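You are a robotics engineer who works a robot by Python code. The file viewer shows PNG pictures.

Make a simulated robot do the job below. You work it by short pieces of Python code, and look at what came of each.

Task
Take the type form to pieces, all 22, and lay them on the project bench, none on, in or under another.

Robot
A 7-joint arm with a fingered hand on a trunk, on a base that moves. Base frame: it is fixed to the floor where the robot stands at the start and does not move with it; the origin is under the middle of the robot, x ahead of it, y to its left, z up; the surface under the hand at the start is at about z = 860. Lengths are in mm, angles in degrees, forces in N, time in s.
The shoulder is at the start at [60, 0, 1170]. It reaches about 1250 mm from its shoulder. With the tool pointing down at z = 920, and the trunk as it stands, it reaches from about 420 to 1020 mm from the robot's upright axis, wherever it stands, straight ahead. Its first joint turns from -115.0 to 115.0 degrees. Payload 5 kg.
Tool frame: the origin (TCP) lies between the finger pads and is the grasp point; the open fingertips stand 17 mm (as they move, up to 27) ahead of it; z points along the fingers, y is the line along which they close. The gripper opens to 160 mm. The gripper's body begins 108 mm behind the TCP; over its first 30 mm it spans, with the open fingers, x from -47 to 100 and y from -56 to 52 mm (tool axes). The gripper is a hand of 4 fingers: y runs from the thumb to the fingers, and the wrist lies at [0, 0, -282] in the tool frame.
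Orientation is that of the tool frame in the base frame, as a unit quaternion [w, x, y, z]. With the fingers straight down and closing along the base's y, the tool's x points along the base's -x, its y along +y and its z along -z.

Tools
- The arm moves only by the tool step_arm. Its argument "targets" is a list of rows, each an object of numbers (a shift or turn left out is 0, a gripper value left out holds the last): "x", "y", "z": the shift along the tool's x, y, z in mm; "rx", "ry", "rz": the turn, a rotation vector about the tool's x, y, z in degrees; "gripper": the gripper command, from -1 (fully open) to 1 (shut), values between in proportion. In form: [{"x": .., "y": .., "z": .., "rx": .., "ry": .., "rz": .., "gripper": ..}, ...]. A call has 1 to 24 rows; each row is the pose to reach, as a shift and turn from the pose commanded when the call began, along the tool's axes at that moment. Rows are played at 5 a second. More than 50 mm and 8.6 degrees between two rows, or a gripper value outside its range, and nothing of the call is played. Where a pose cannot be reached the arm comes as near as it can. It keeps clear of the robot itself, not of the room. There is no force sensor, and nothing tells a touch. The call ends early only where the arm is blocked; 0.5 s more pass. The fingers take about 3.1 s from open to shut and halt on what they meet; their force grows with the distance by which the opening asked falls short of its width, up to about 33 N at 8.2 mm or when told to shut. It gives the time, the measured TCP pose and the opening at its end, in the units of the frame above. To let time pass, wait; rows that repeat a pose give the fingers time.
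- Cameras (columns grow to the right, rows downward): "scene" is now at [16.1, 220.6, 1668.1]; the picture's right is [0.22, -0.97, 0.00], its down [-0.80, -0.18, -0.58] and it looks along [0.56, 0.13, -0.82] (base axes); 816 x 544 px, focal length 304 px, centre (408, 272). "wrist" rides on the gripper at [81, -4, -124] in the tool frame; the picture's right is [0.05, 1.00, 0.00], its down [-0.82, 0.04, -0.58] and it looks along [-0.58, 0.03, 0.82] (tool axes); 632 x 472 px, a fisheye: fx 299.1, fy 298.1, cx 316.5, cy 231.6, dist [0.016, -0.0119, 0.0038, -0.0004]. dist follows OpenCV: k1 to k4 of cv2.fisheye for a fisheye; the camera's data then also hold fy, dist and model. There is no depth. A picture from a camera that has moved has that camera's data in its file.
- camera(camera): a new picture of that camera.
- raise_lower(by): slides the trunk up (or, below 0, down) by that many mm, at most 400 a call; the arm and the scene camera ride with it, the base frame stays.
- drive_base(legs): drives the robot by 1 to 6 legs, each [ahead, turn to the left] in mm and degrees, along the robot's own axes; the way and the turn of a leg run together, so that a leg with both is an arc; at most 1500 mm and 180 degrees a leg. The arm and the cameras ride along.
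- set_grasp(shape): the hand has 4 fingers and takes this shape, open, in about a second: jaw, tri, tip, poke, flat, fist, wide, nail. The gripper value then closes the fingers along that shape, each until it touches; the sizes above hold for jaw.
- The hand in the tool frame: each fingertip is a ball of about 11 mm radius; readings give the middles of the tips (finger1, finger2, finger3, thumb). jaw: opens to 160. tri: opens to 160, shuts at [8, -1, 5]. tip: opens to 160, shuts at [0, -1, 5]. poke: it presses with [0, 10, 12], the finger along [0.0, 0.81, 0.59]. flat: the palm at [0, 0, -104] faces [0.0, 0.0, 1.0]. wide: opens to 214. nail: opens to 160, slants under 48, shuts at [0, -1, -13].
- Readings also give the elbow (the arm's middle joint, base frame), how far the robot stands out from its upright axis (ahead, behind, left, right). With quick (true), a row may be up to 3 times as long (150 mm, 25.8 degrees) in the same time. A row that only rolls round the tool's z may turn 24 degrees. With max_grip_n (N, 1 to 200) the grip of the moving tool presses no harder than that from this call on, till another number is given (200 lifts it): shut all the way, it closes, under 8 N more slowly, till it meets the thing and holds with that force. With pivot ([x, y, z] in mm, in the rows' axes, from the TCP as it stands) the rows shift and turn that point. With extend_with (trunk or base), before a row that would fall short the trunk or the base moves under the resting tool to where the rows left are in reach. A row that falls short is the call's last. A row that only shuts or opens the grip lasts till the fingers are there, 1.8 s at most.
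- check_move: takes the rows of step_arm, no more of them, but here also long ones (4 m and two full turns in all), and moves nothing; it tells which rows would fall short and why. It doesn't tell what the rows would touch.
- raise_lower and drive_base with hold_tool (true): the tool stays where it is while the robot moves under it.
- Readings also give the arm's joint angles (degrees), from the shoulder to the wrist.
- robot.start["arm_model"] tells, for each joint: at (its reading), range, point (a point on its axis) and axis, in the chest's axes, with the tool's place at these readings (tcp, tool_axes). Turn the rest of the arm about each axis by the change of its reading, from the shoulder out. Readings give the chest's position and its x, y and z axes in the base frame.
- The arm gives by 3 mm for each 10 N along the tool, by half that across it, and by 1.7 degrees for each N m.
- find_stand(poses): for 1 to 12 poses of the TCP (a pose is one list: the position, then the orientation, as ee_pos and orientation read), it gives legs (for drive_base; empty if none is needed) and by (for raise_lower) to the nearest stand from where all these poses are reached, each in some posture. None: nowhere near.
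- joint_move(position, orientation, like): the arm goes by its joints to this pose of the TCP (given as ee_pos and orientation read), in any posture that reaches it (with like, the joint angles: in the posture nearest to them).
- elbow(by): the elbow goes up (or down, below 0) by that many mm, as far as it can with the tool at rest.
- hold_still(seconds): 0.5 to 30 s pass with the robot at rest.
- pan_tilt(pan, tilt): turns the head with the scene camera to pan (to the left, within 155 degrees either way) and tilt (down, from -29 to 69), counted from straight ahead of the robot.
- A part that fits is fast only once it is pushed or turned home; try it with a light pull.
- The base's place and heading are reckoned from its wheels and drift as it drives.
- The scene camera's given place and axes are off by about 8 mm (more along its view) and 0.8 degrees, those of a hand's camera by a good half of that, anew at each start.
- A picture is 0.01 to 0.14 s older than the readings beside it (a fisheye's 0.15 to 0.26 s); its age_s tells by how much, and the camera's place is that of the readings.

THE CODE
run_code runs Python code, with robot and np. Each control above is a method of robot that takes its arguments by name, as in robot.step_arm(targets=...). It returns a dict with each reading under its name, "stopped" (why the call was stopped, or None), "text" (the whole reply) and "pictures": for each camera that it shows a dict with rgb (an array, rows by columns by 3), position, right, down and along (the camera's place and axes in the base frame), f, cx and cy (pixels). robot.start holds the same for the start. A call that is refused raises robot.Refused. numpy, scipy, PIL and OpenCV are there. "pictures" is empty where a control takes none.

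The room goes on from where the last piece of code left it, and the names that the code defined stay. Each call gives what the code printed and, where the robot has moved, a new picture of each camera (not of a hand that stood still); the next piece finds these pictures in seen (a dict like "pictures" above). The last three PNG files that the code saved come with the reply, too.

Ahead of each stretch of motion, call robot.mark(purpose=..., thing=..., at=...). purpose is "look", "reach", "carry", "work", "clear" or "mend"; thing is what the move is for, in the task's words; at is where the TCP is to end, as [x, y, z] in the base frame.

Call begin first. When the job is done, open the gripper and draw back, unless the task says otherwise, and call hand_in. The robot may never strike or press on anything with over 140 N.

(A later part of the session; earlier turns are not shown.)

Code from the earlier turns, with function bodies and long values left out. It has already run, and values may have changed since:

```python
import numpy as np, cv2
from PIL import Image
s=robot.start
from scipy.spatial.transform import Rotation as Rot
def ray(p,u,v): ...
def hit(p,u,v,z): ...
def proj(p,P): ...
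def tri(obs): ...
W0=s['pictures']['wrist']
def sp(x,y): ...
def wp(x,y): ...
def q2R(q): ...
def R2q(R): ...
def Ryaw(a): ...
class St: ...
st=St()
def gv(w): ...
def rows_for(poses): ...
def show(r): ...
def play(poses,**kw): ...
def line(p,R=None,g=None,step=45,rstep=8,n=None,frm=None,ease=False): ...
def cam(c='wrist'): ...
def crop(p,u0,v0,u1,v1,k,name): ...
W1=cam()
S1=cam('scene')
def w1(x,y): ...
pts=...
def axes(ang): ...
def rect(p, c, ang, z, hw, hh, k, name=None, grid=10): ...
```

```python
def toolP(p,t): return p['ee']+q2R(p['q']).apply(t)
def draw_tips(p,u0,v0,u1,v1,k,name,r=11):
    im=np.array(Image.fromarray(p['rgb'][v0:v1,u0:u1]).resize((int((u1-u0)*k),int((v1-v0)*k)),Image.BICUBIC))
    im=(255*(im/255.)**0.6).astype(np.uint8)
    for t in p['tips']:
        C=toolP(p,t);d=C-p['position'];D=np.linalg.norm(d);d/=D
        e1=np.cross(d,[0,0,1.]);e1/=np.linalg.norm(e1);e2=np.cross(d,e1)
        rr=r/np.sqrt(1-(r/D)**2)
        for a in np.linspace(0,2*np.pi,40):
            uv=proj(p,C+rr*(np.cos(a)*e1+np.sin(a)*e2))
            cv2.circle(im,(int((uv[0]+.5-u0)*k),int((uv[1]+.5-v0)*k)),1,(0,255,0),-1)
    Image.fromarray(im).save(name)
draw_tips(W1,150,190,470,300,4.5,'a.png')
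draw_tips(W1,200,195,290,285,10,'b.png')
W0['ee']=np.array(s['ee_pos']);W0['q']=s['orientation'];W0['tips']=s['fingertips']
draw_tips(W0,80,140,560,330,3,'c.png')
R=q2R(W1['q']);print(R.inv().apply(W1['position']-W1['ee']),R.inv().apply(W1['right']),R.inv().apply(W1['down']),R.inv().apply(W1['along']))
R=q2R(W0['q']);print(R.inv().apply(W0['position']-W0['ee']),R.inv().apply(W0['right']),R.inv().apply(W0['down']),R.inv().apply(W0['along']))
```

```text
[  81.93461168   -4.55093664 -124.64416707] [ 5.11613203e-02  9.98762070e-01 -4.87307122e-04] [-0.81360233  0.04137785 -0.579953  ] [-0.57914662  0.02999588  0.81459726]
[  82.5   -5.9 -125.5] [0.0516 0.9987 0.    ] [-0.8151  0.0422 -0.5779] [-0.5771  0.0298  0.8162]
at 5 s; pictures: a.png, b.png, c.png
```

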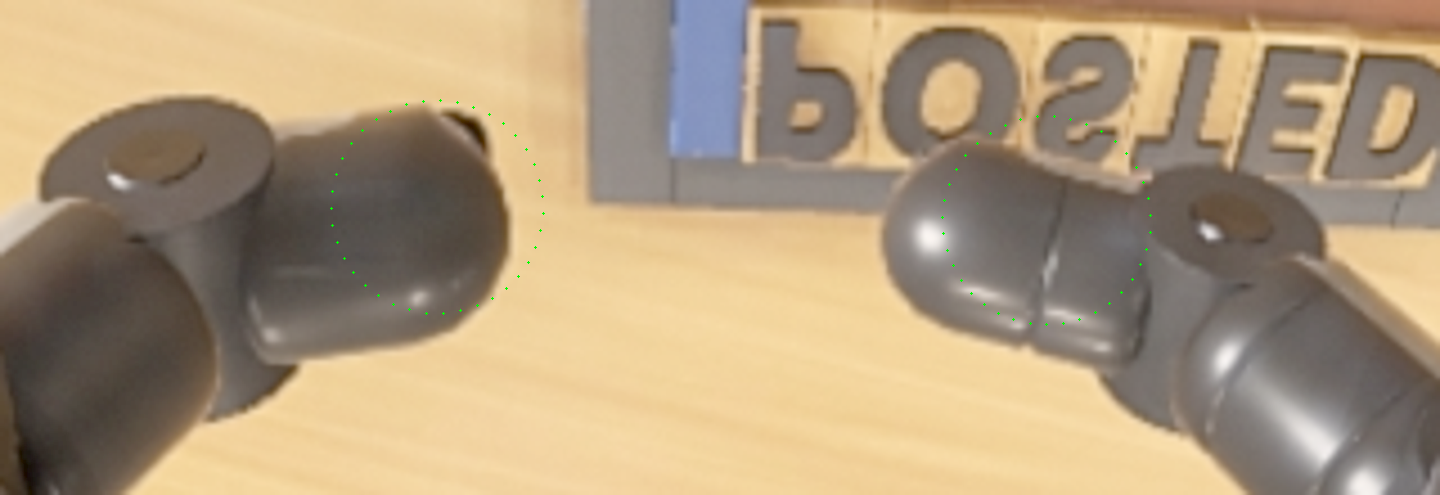

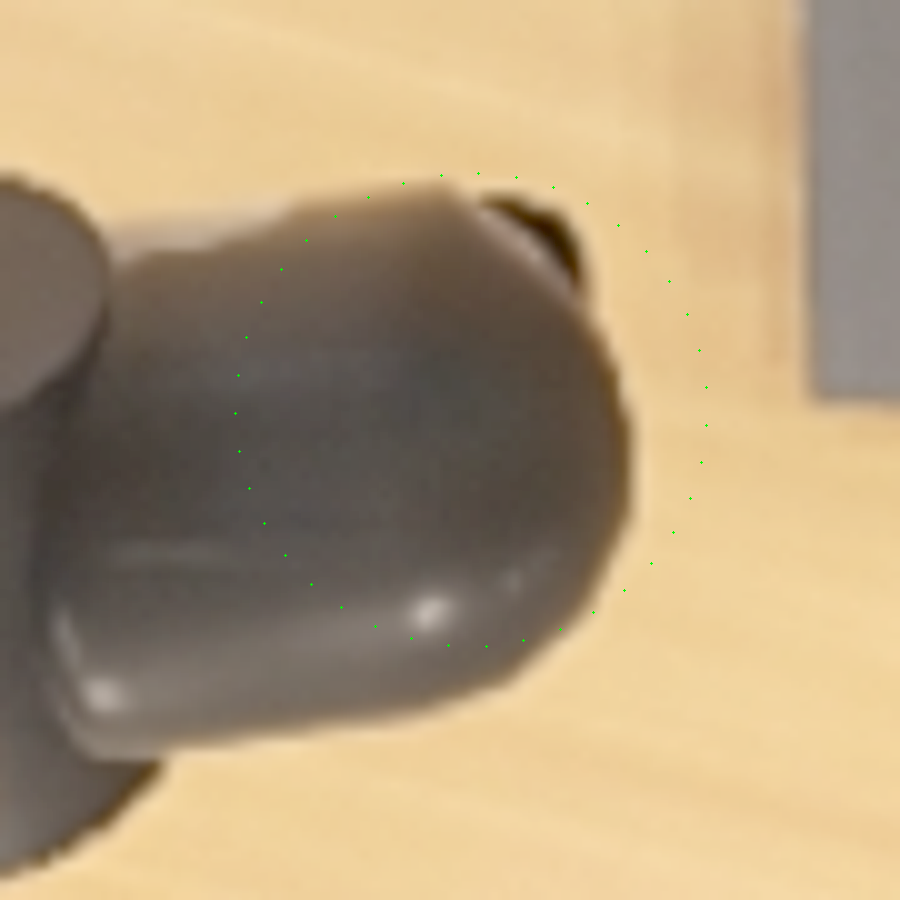

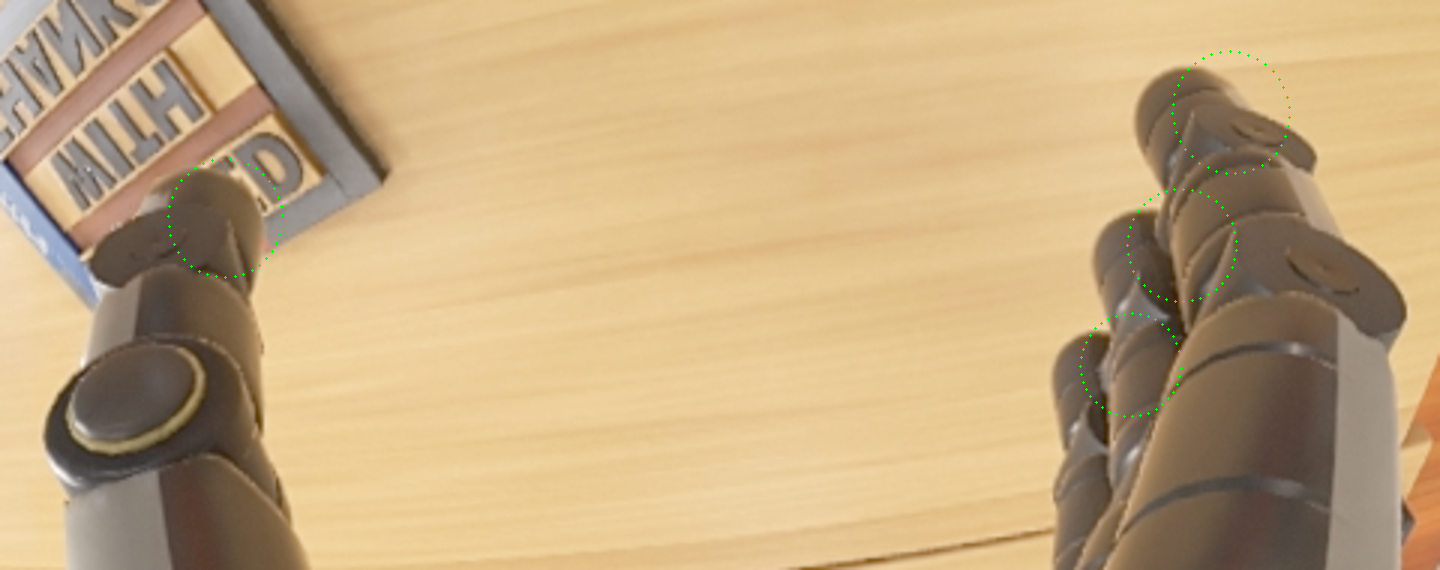

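```python
from scipy.optimize import least_squares
CAL=np.zeros(6)   # shift (cam axes, mm), rotvec (cam axes, deg)
def corr(p,c=None,dp=None):
    c=CAL if c is None else c
    M=np.stack([p['right'],p['down'],p['along']],1);U,_,Vt=np.linalg.svd(M);M=U@Vt
    q=dict(p);q['position']=p['position']+M@c[:3]+(0 if dp is None else dp)
    M2=M@Rot.from_rotvec(c[3:],degrees=True).as_matrix()
    q['right'],q['down'],q['along']=M2.T
    return q
MOUNT=dict(W1);MOUNT.update(position=np.array([81.3,-4.2,-124.2]),right=np.array([0.0516,0.9987,0.]),down=np.array([-0.8151,0.0422,-0.5779]),along=np.array([-0.5771,0.0298,0.8162]))
# fingertip obs: (tip in tool frame, u,v, side sign: +1 finger / -1 thumb)
def a_(x,y,u0,v0,k): return u0+x/k-.5,v0+y/k-.5
TIPOBS=[(W1['tips'][1],*a_(985,237,150,190,4.5),1),(W1['tips'][3],*a_(404,222,150,190,4.5),-1),
(W0['tips'][3],*a_(207,225,80,140,3),-1),(W0['tips'][0],*a_(1194,127,80,140,3),1),(W0['tips'][1],*a_(1148,267,80,140,3),1),(W0['tips'][2],*a_(1103,383,80,140,3),1)]
VIEWS={'W0':W0,'W1':W1}
OBS=[]
for k,(a,b) in pts.items():
    OBS+= [(k,'W1',*w1(*a)),(k,'W0',*wp(*b))]
LEVELS=[['ch_nl','ch_fl','ch_nr','ch_fr','j_nl','j_fl','j_nr','j_fr'],['S1','S2','D1','D2','T1','T2','P1','P2'],['q1','q2']]
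def bundle(verbose=True):
    global CAL
    names=sorted(set(o[0] for o in OBS));vn=list(VIEWS)
    names=[n for n in names if sum(o[0]==n for o in OBS)>1]
    X0=[tri([(corr(VIEWS[o[1]]),o[2],o[3]) for o in OBS if o[0]==n])[0] for n in names]
    def unpack(x): return x[:6],x[6],x[7:7+6*len(vn)].reshape(-1,6),x[7+6*len(vn):].reshape(-1,3)
    def f(x):
        c,fat,dv,X=unpack(x);r=[c[:3]/3.,c[3:]/.3,[fat/1.],(dv[:,:3]/.6).ravel(),(dv[:,3:]/.08).ravel()]
        m=corr(MOUNT,c)
        for t,u,v,sg in TIPOBS: r.append((proj(m,np.array(t)-[0,sg*fat,0])-[u,v])/1.5)
        cs={n:corr(VIEWS[n],c+dv[i]) for i,n in enumerate(vn)}
        for n,vw,u,v in OBS:
            if n in names: r.append((proj(cs[vw],X[names.index(n)])-[u,v])/.6)
        for L in LEVELS:
            z=np.array([X[names.index(n),2] for n in L if n in names])
            if len(z): r.append((z-z.mean())/.3)
        return np.concatenate([np.ravel(a) for a in r])
    x0=np.concatenate([CAL,[0],np.zeros(6*len(vn)),np.ravel(X0)])
    sol=least_squares(f,x0,loss='soft_l1',f_scale=2)
    c,fat,dv,X=unpack(sol.x);CAL=c.copy()
    cov=np.linalg.inv(sol.jac.T@sol.jac);sd=np.sqrt(np.diag(cov))
    if verbose:
        print('CAL',c.round(2),'sd',sd[:6].round(2),'fat',round(fat,2),'rms',np.sqrt(np.mean(sol.fun**2)).round(2));print(dv.round(2))
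        Xa,Ya=axes(29.7)
        for i,n in enumerate(names):
            d=X[i]-[508,196,0];print(n,X[i].round(1),'local',round(d@Xa,1),round(d@Ya,1),'sd',sd[7+6*len(vn)+3*i:][:3].round(1))
    return dict(zip(names,X)),dv
PTS,dv=bundle()
draw_tips(corr(W1),150,190,470,300,4.5,'a.png')
```

```text
CAL [ 3.77 -1.16 -3.29  0.47  0.27 -0.13] sd [0.6  0.71 1.5  0.23 0.14 0.15] fat 0.7 rms 0.62
[[-0.01 -0.2   0.02  0.03  0.01  0.03]
 [-0.06  0.19 -0.03 -0.01  0.    0.01]]
D1 [492.6 292.  884. ] local 34.2 91.1 sd [1.2 1.1 1.5]
D2 [525.6 313.4 884.1] local 73.4 93.2 sd [1.3 1.1 1.5]
S1 [395.5 236.2 884. ] local -77.8 90.7 sd [1.3 1.1 1.5]
S2 [428.9 257.7 884. ] local -38.1 92.8 sd [1.3 1.1 1.5]
T1 [480.8  90.7 884. ] local -75.8 -78.0 sd [1.2 1.1 1.5]
ch_fl [532.7 339.6 875.5] local 92.6 112.4 sd [1.4 1.3 1.6]
ch_nl [368.6 243.3 875.6] local -97.7 110.2 sd [1.4 1.1 1.5]
ch_nr [482.1  49.9 875.7] local -94.8 -114.1 sd [1.3 1.2 1.6]
j_fl [541.4 322.2 875.8] local 91.5 93.1 sd [1.3 1.2 1.6]
j_nl [378.7 226.8 875.7] local -97.0 90.8 sd [1.4 1.1 1.5]
j_nr [472.5  67.1 875.8] local -94.7 -94.3 sd [1.3 1.2 1.6]
q1 [443.5 264.4 878.3] local -22.2 91.4 sd [1.3 1.1 1.6]
q2 [477.9 285.  878.3] local 17.9 92.2 sd [1.2 1.1 1.6]
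at 5 s; pictures: a.png
```

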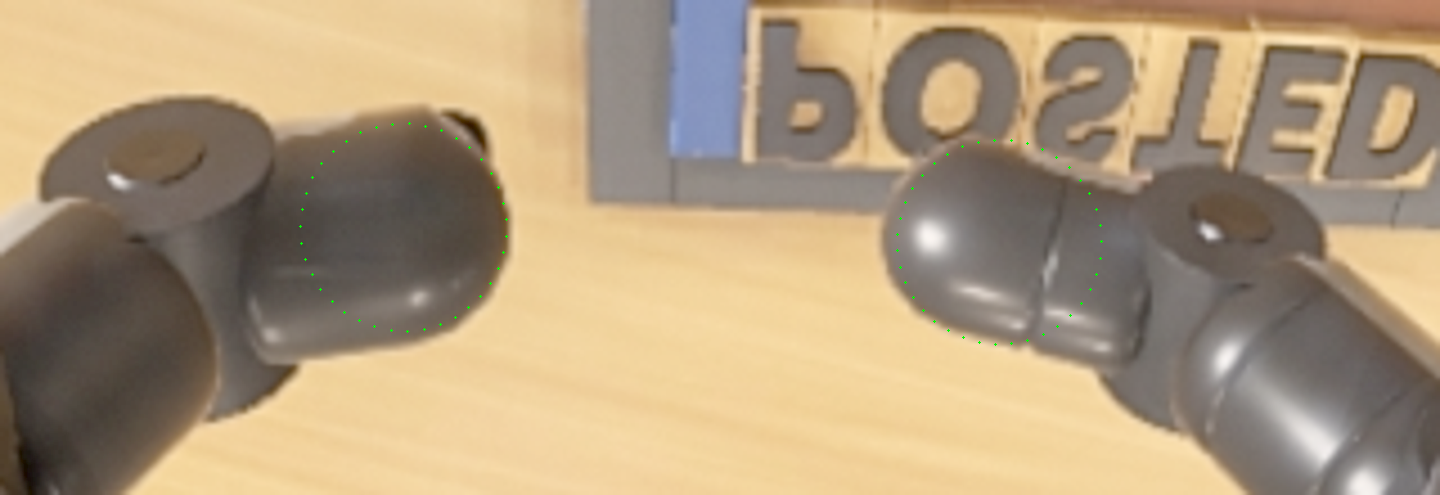

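```python
FC=np.array([507.5,194.7]);FA=30.4
def F(x,y,z):
    X,Y=axes(FA);return np.array([FC[0],FC[1],0])+x*X+y*Y+[0,0,z]
def toF(P):
    X,Y=axes(FA);d=np.asarray(P)-[FC[0],FC[1],0];return np.stack([d@X,d@Y,d[...,2]],-1)
def Rt(yaw,tx=0,ty=0): return Ryaw(yaw)*Rot.from_euler('xy',[tx,ty],degrees=True)
def tcp_for(P,R,t=(0,-1,-3)):  # put tool point t (bottom of pinch) at P
    return np.asarray(P,float)-R.apply(t)
R=Rt(FA,-5)
tgt=tcp_for(F(0,-85,905),R)
robot.mark(purpose='reach',thing='lock bar of the type form',at=tcp_for(F(0,-85,878),R).tolist())
r=play(line(tgt,R,gv(26),step=30));print(r['fingertips'])
W2=cam()
crop(W2,200,0,632,330,3.4,'a.png')
draw_tips(corr(W2),200,170,420,300,6,'b.png')
```

```text
t 6.0 pos [549.2, 122.3, 900.3] err [-0.7 -0.2 -1.8] rot err [-0.07  0.18 -0.34] open 25.3 stop None
[[29.8, 123.3, -14.2], [-0.1, 21.7, -12.7], [-30.9, 120.3, -9.3], [-0.3, -25.7, -15.6]]
at 6 s; pictures: scene, wrist, a.png, b.png
```

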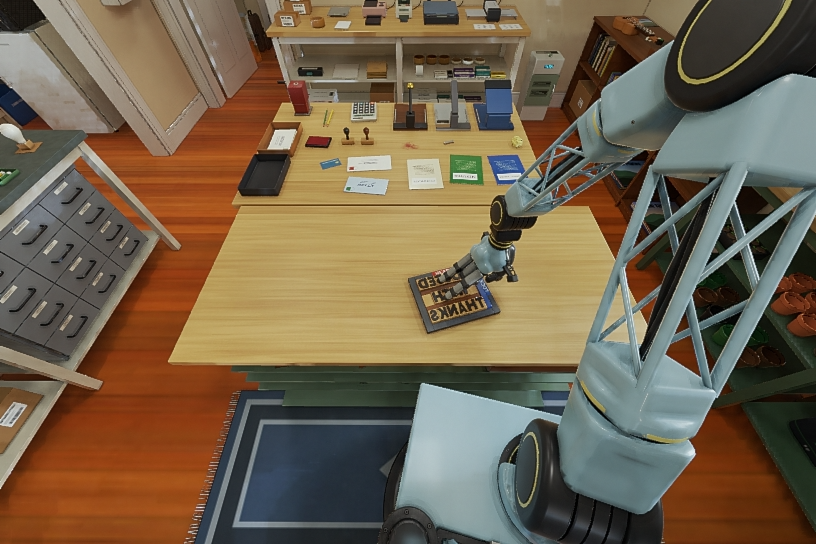

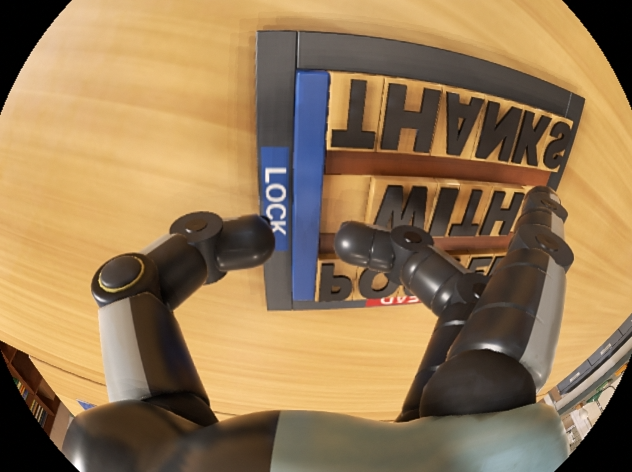

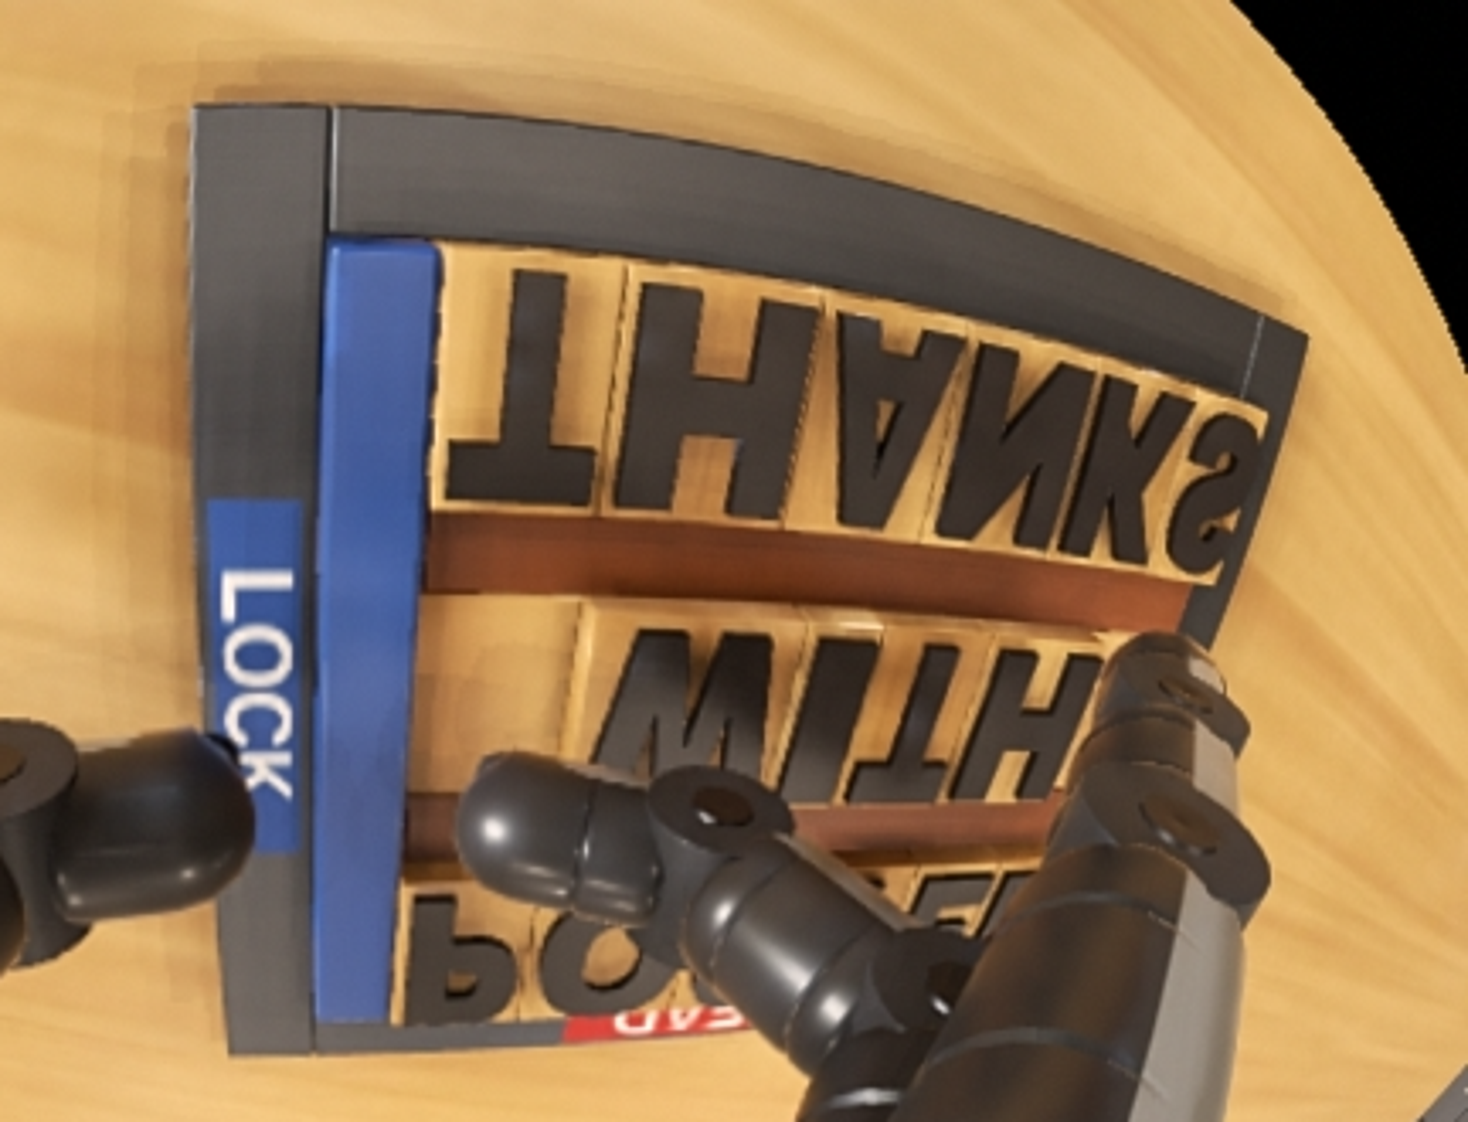

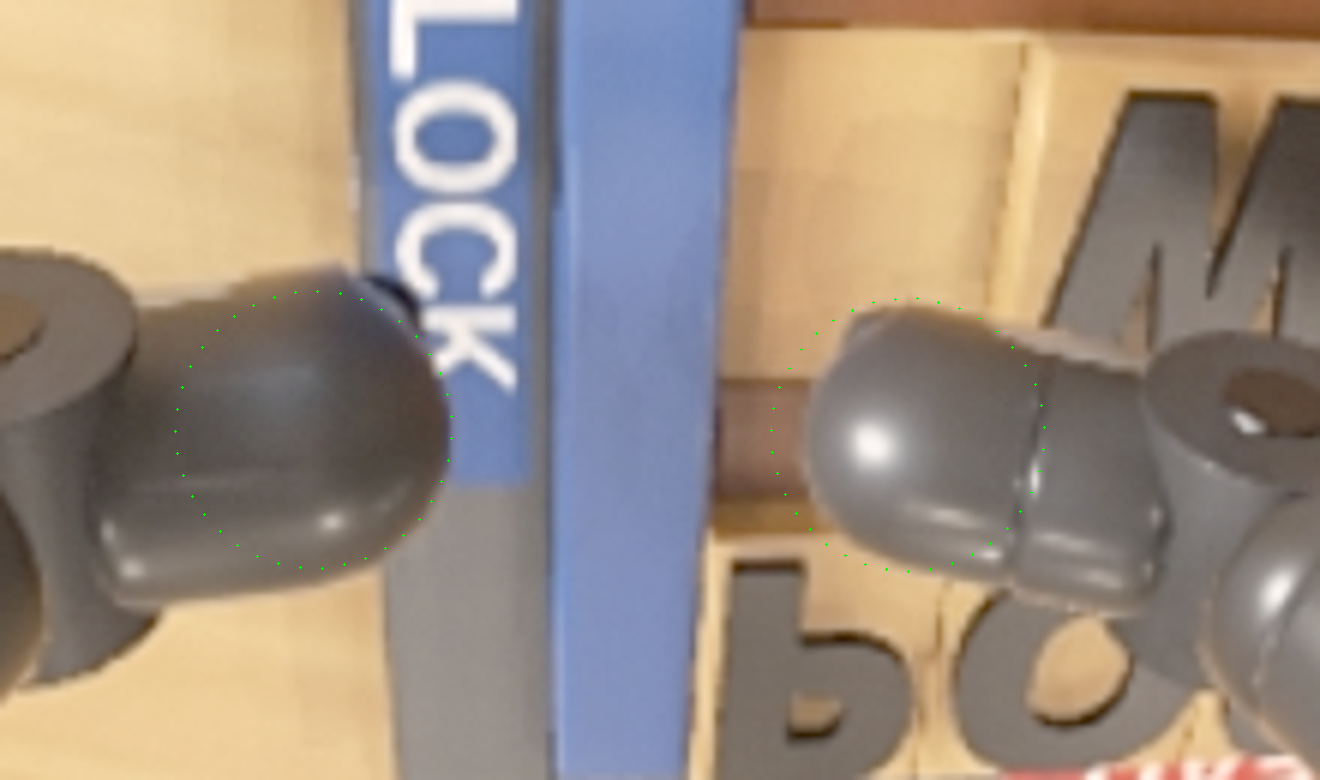

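```python
def w2(x,y): return a_(x,y,200,0,3.4)
VIEWS['W2']=W2
o2={'ch_nr':(194,104),'j_nr':(334,107),'j_nl':(1262,314),'ch_nl':(1308,335),'ch_fr':(229,1054),'j_fr':(315,1053),'S1':(1268,411),'S2':(1216,583),'T1':(443,247),'T2':(430,512),
'L1':(330,246),'L3':(317,1020),'L4':(389,1021),'q3':(424,594),'q4':(409,794),'P1':(400,880),'lab1':(208,500),'lab2':(302,501),'lab3':(297,852),
'Tf1':(514,271),'Tf2':(567,274),'Tf3':(446,499),'Tf4':(593,505),'Pf1':(414,897),'Pf2':(456,897),'Wf1':(640,630),'Hf1':(641,286),'Hf2':(817,307)}
o1={'ch_fr':(80,1024),'j_fr':(174,1024),'T2':(281,429),'L1':(195,198),'L3':(172,974),'L4':(249,975),'q3':(275,514),'q4':(266,717),'P1':(259,810),'lab1':(86,421),'lab2':(167,422),'lab3':(161,777),
'Tf1':(351,218),'Tf2':(393,219),'Tf3':(295,417),'Tf4':(424,424),'Pf1':(273,821),'Pf2':(312,822),'Wf1':(481,548),'Hf1':(465,227),'Hf2':(635,242)}
for k,v in o2.items(): OBS.append((k,'W2',*w2(*v)))
for k,v in o1.items(): OBS.append((k,'W1',*w1(*v)))
LEVELS=[['ch_nl','ch_fl','ch_nr','ch_fr','j_nl','j_fl','j_nr','j_fr','lab1','lab2','lab3'],['S1','S2','D1','D2','T1','T2','P1','P2'],['q1','q2','q3','q4'],['L1','L3','L4'],['Tf1','Tf2','Tf3','Tf4','Pf1','Pf2','Wf1','Hf1','Hf2']]
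TIPOBS=[([0,30,-13.3],*a_(985,237,150,190,4.5),1),([0,-32,-14.7],*a_(404,222,150,190,4.5),-1),
([0,-92.5,4],*a_(207,225,80,140,3),-1),([30,90.5,6],*a_(1194,127,80,140,3),1),([0,90.5,6],*a_(1148,267,80,140,3),1),([-30,90.5,6],*a_(1103,383,80,140,3),1),
([0,23,-13],*a_(942,440,200,170,6),1),([0,-25,-15],*a_(314,430,200,170,6),-1)]
PTS,dv=bundle()
W2c=corr(W2,CAL+dv[2])
rect(W2c,FC,FA,884,130,110,5,'a.png');
```

```text
CAL [ 3.97 -1.   -6.44  0.46  0.33  0.03] sd [0.51 0.58 1.43 0.19 0.12 0.14] fat -0.64 rms 0.51
[[ 0.02 -0.14 -0.09  0.02 -0.    0.01]
 [ 0.63 -0.02  0.45 -0.    0.04 -0.  ]
 [-0.73  0.16 -0.42 -0.   -0.02  0.02]]
D1 [490.6 292.7 886.2] local 32.8 92.6 sd [1.1 1.  1.3]
D2 [523.7 314.  886.2] local 72.1 94.7 sd [1.1 1.  1.3]
Hf1 [467.4 116.6 888.7] local -74.6 -48.9 sd [0.9 0.9 1.7]
Hf2 [452.6 140.5 888.7] local -75.6 -20.7 sd [1.  0.9 1.7]
L1 [487.4  77.9 884.9] local -76.4 -92.4 sd [0.9 0.9 2.2]
L3 [617.6 153.8 884.9] local 74.3 -90.9 sd [1.7 1.2 2.2]
L4 [610.  167.3 884.9] local 74.4 -75.5 sd [1.6 1.2 2.2]
P1 [575.7 147.4 886.1] local 34.8 -75.8 sd [1.  0.8 1.3]
Pf1 [575.9 150.5 888.6] local 36.4 -73.2 sd [1.2 1.  1.7]
Pf2 [572.  157.2 888.7] local 36.4 -65.5 sd [1.1 1.  1.7]
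S1 [393.2 237.1 886.2] local -79.4 92.6 sd [1.1 1.  1.3]
S2 [426.7 258.3 886.1] local -39.8 94.4 sd [1.  1.  1.3]
T1 [479.   91.  886.1] local -77.2 -76.9 sd [0.9 0.8 1.3]
T2 [513.2 111.5 886.2] local -37.4 -75.9 sd [0.9 0.8 1.3]
Tf1 [476.4 100.5 888.7] local -74.7 -67.3 sd [0.9 0.9 1.7]
Tf2 [472.5 106.7 888.7] local -75.0 -60.0 sd [0.9 0.9 1.7]
Tf3 [509.7 111.8 888.7] local -40.3 -74.0 sd [0.9 0.9 1.7]
Tf4 [498.4 130.9 888.7] local -40.6 -51.8 sd [0.9 0.9 1.7]
Wf1 [510.9 151.2 888.7] local -19.6 -40.3 sd [0.9 1.  1.7]
ch_fl [530.9 340.2 877.8] local 91.3 113.9 sd [1.2 1.2 1.3]
ch_fr [643.7 145.9 878. ] local 93.1 -110.7 sd [1.3 0.9 1.3]
ch_nl [366.6 244.  877.9] local -99.0 111.8 sd [1.1 1.  1.3]
ch_nr [479.5  50.5 878. ] local -96.8 -112.3 sd [1.  0.9 1.3]
j_fl [539.5 322.8 878.1] local 90.2 94.5 sd [1.2 1.1 1.3]
j_fr [633.3 162.9 878. ] local 92.5 -90.8 sd [1.2 0.9 1.3]
j_nl [376.5 227.6 878. ] local -98.6 92.6 sd [1.1 1.  1.3]
j_nr [470.   67.6 878.1] local -96.6 -92.7 sd [1.  0.9 1.3]
lab1 [531.2  83.  878. ] local -35.9 -109.7 sd [1.  0.9 1.3]
lab2 [524.   95.6 878. ] local -35.9 -95.1 sd [0.9 0.8 1.3]
lab3 [584.3 130.3 878. ] local 33.7 -94.8 sd [1.  0.8 1.3]
q1 [441.4 265.1 880.6] local -23.6 93.0 sd [1.1 1.  1.4]
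q2 [475.9 285.6 880.7] local 16.5 93.8 sd [1.1 1.  1.4]
q3 [526.9 120.2 880.7] local -21.1 -75.2 sd [0.9 0.8 1.4]
q4 [561.1 140.1 880.7] local 18.5 -74.9 sd [1.  0.8 1.4]
at 6 s; pictures: a.png
```

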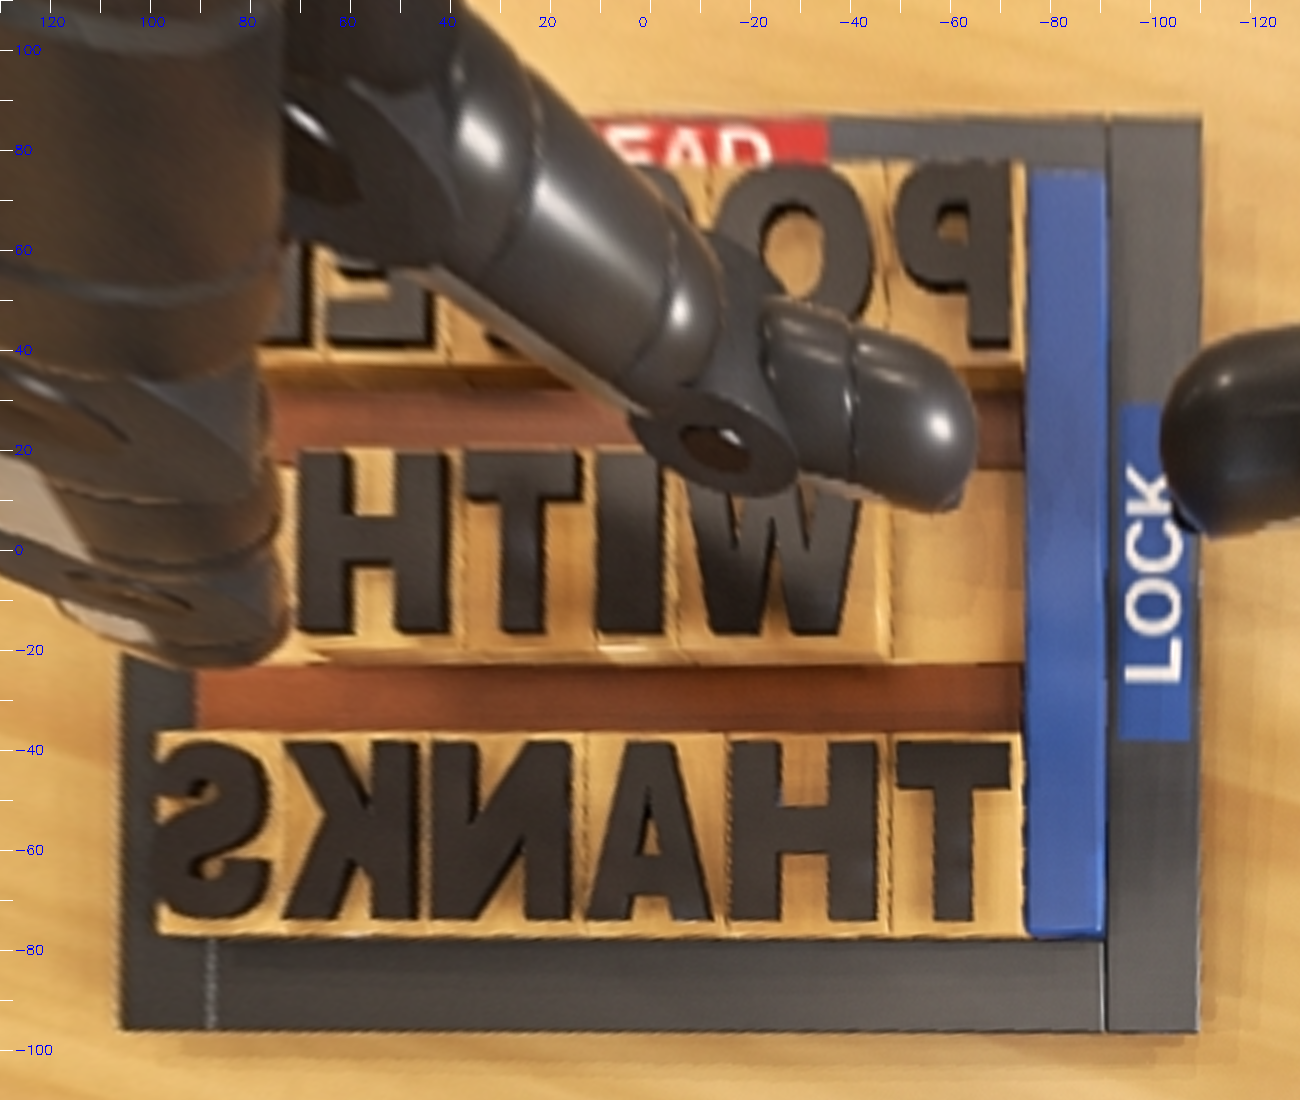

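```python
def tool_hit(u,v,x):
    m=corr(MOUNT);d=ray(m,u,v);t=(x-m['position'][0])/d[0];return (m['position']+t*d).round(1)
for nm,uv,xs in [('thumb joint',w2(-5,762),(10,12,14)),('finger joint',w2(722,805),(10,12,14)),('thumb nail',a_(405,285,200,170,6),(0,3,6)),('finger nail',a_(862,318,200,170,6),(0,3,6)),('thumb corner',a_(338,264,200,170,6),(0,3,6))]:
    print(nm,[tool_hit(*uv,x) for x in xs])
crop(W2,235,195,375,275,10,'a.png')
S2=cam('scene');crop(S2,420,230,540,330,9,'b.png')
```

```text
thumb joint [array([ 10. , -51.5, -16.9]), array([ 12. , -50.2, -19.9]), array([ 14. , -48.8, -22.8])]
finger joint [array([ 10. ,  48.6, -20. ]), array([ 12. ,  47.3, -22.8]), array([ 14. ,  46. , -25.7])]
thumb nail [array([  0. , -21.8,   6.8]), array([  3. , -21.1,   2.1]), array([  6. , -20.3,  -2.6])]
finger nail [array([ 0. , 19.1,  4.6]), array([ 3. , 18.5, -0.1]), array([ 6. , 17.8, -4.8])]
thumb corner [array([  0. , -28.5,  10. ]), array([  3. , -27.5,   5.2]), array([  6. , -26.5,   0.3])]
at 6 s; pictures: a.png, b.png
```

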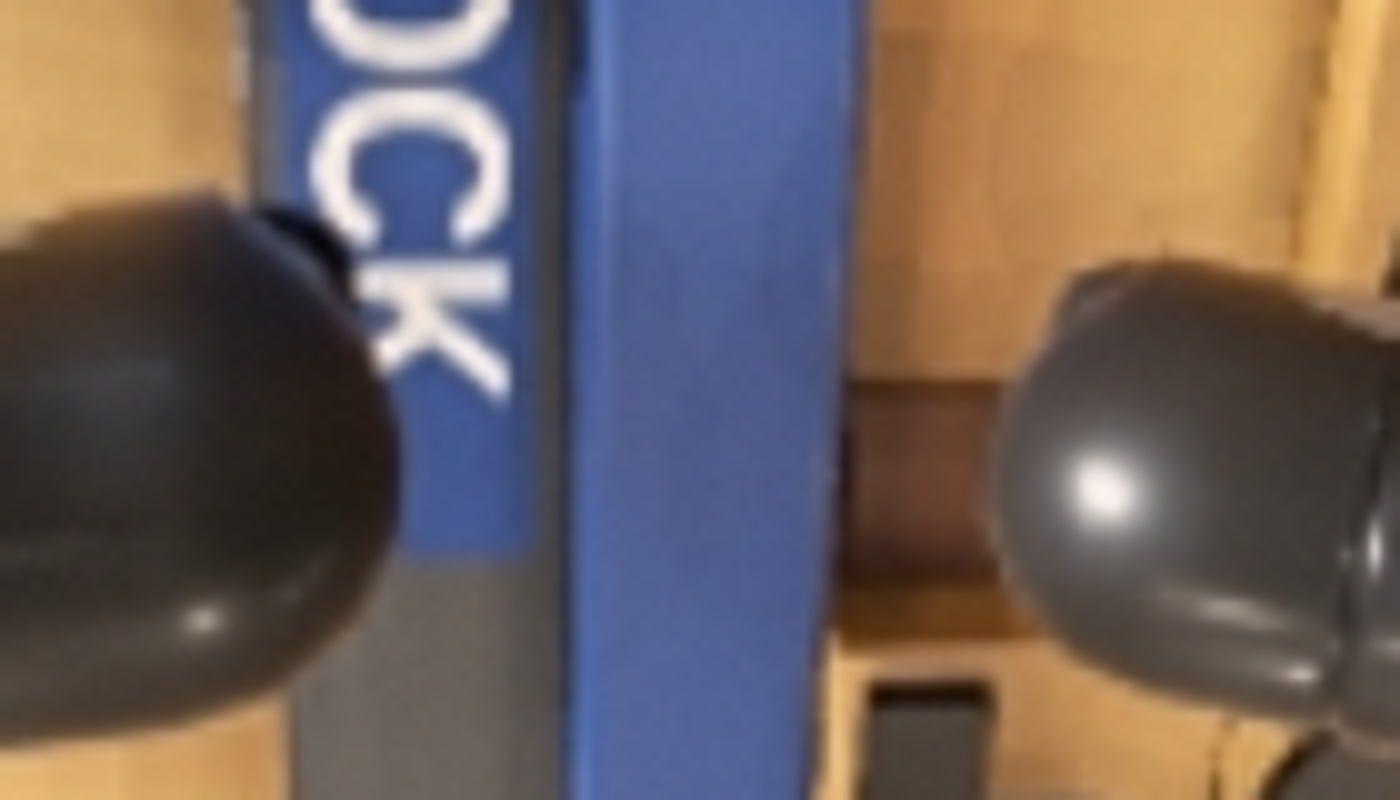

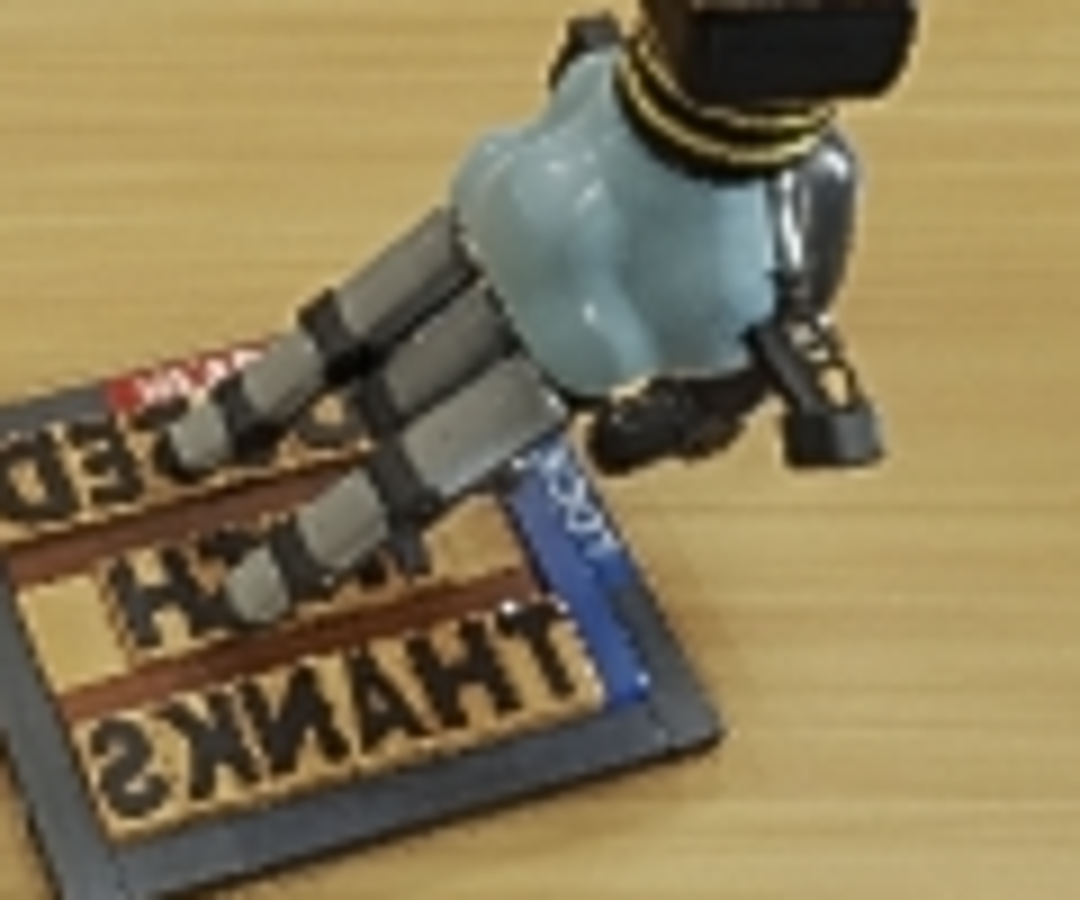

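```python
FC=np.array([505.2,195.15]);FA=30.25
for n in ['L1','L3','L4','T1','T2','q3','q4','P1','j_nr','j_fr','S1','D2']: print(n,toF(PTS[n]).round(1))
YA=FA-90
R=Rt(YA)
robot.mark(purpose='reach',thing='lock bar of the type form',at=F(1,-86,894).tolist())
a=line(F(1,-86,922),Rt(FA-16,-2),gv(55),n=2)
b=line(F(1,-86,916),R,-1,frm=a[-1],rstep=8.4)
r=play(a+b);print(r['fingertips'],r['joint angles'])
W3=cam()
draw_tips(corr(W3),60,60,580,330,2.8,'a.png')
rect(corr(W3),FC,FA,886,130,110,5,'b.png');
```

```text
L1 [-74.4 -92.3 884.9]
L3 [ 76.2 -92.3 884.9]
L4 [ 76.5 -76.9 884.9]
T1 [-75.1 -76.8 886.1]
T2 [-35.2 -76.2 886.2]
q3 [-19.  -75.7 880.7]
q4 [ 20.6 -75.7 880.7]
P1 [ 36.9 -76.8 886.1]
j_nr [-94.6 -92.4 878.1]
j_fr [ 94.5 -92.4 878. ]
S1 [-75.6  92.7 886.2]
D2 [ 75.9  93.4 886.2]
t 8.7 pos [549.7, 119.9, 914.3] err [ 0.3 -1.5 -1.7] rot err [-0.    0.    0.16] open 91.1 stop None
[[30.1, 124.5, -15.7], [0.8, 51.3, 6.3], [-30.2, 125.3, -14.6], [0.4, -51.5, 3.7]] [-22.2, 28.2, -9.6, 127.3, 10.7, 25.2, -26.2]
at 9 s; pictures: scene, wrist, a.png, b.png
```

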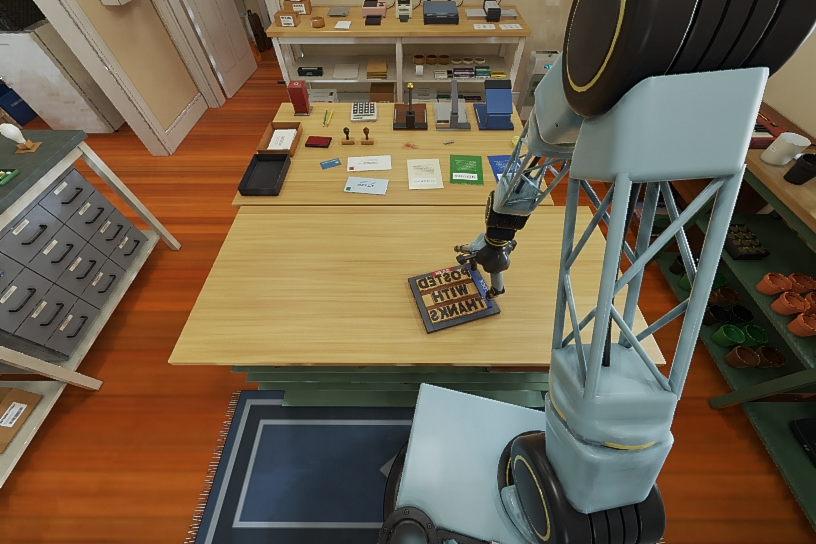

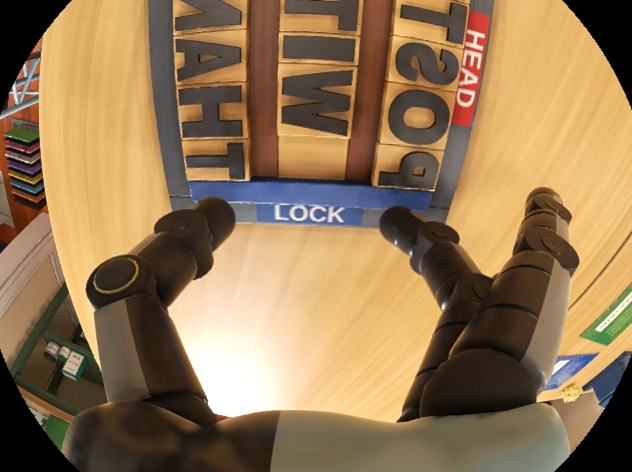

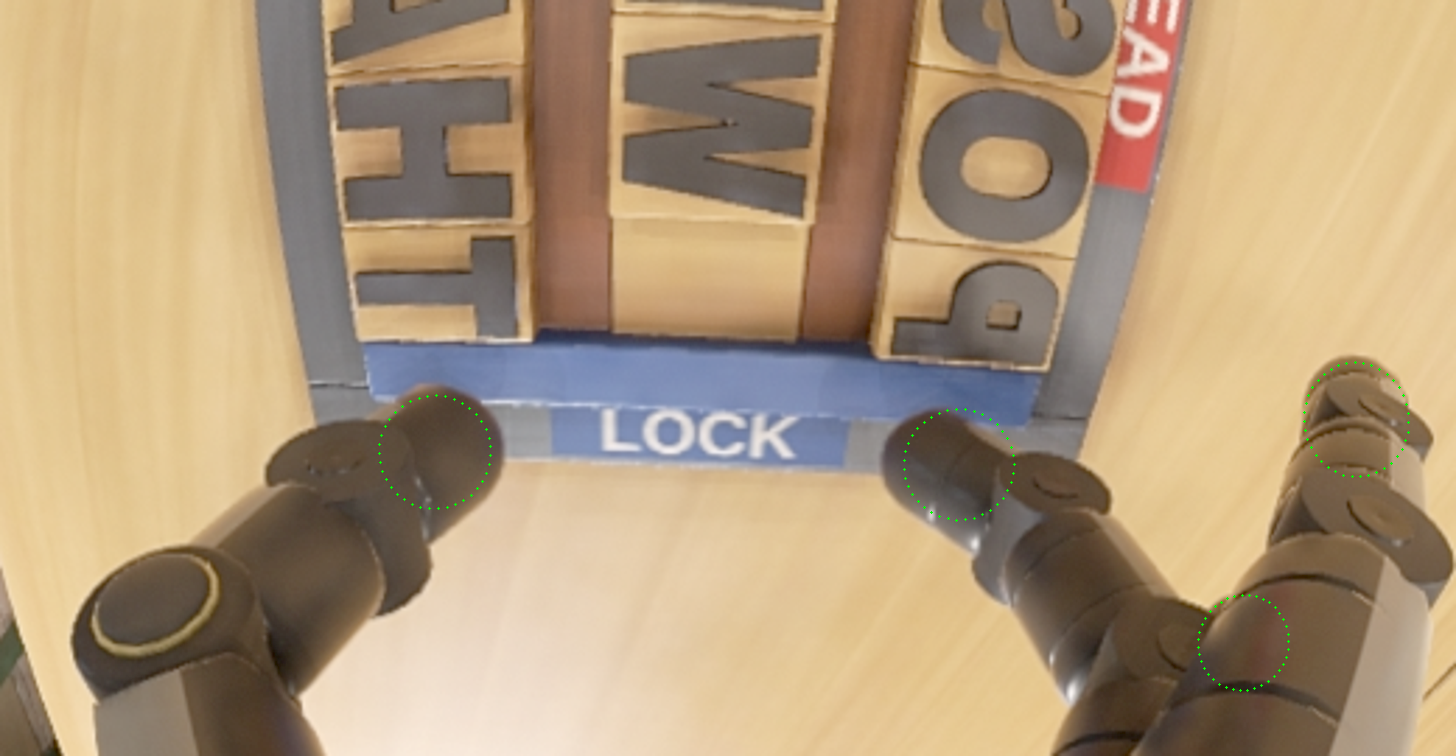

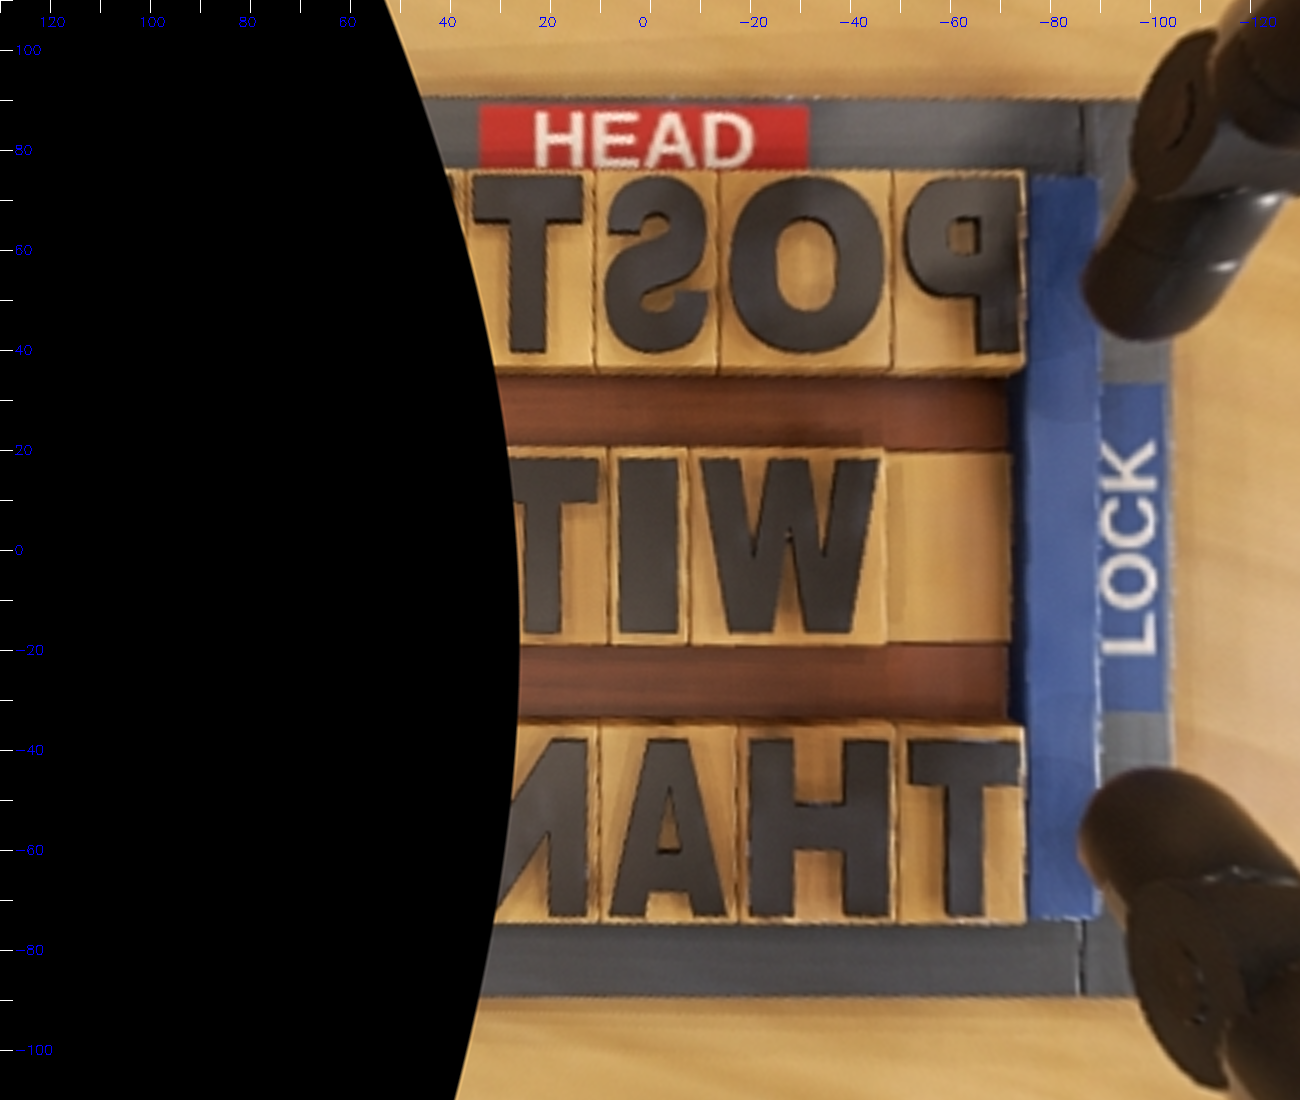

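```python
W3=cam()
crop(W3,130,0,510,260,4,'a.png')
print(W3['position'])
```

```text
[ 503.6  188.7 1038.1]
at 10 s; pictures: a.png
```

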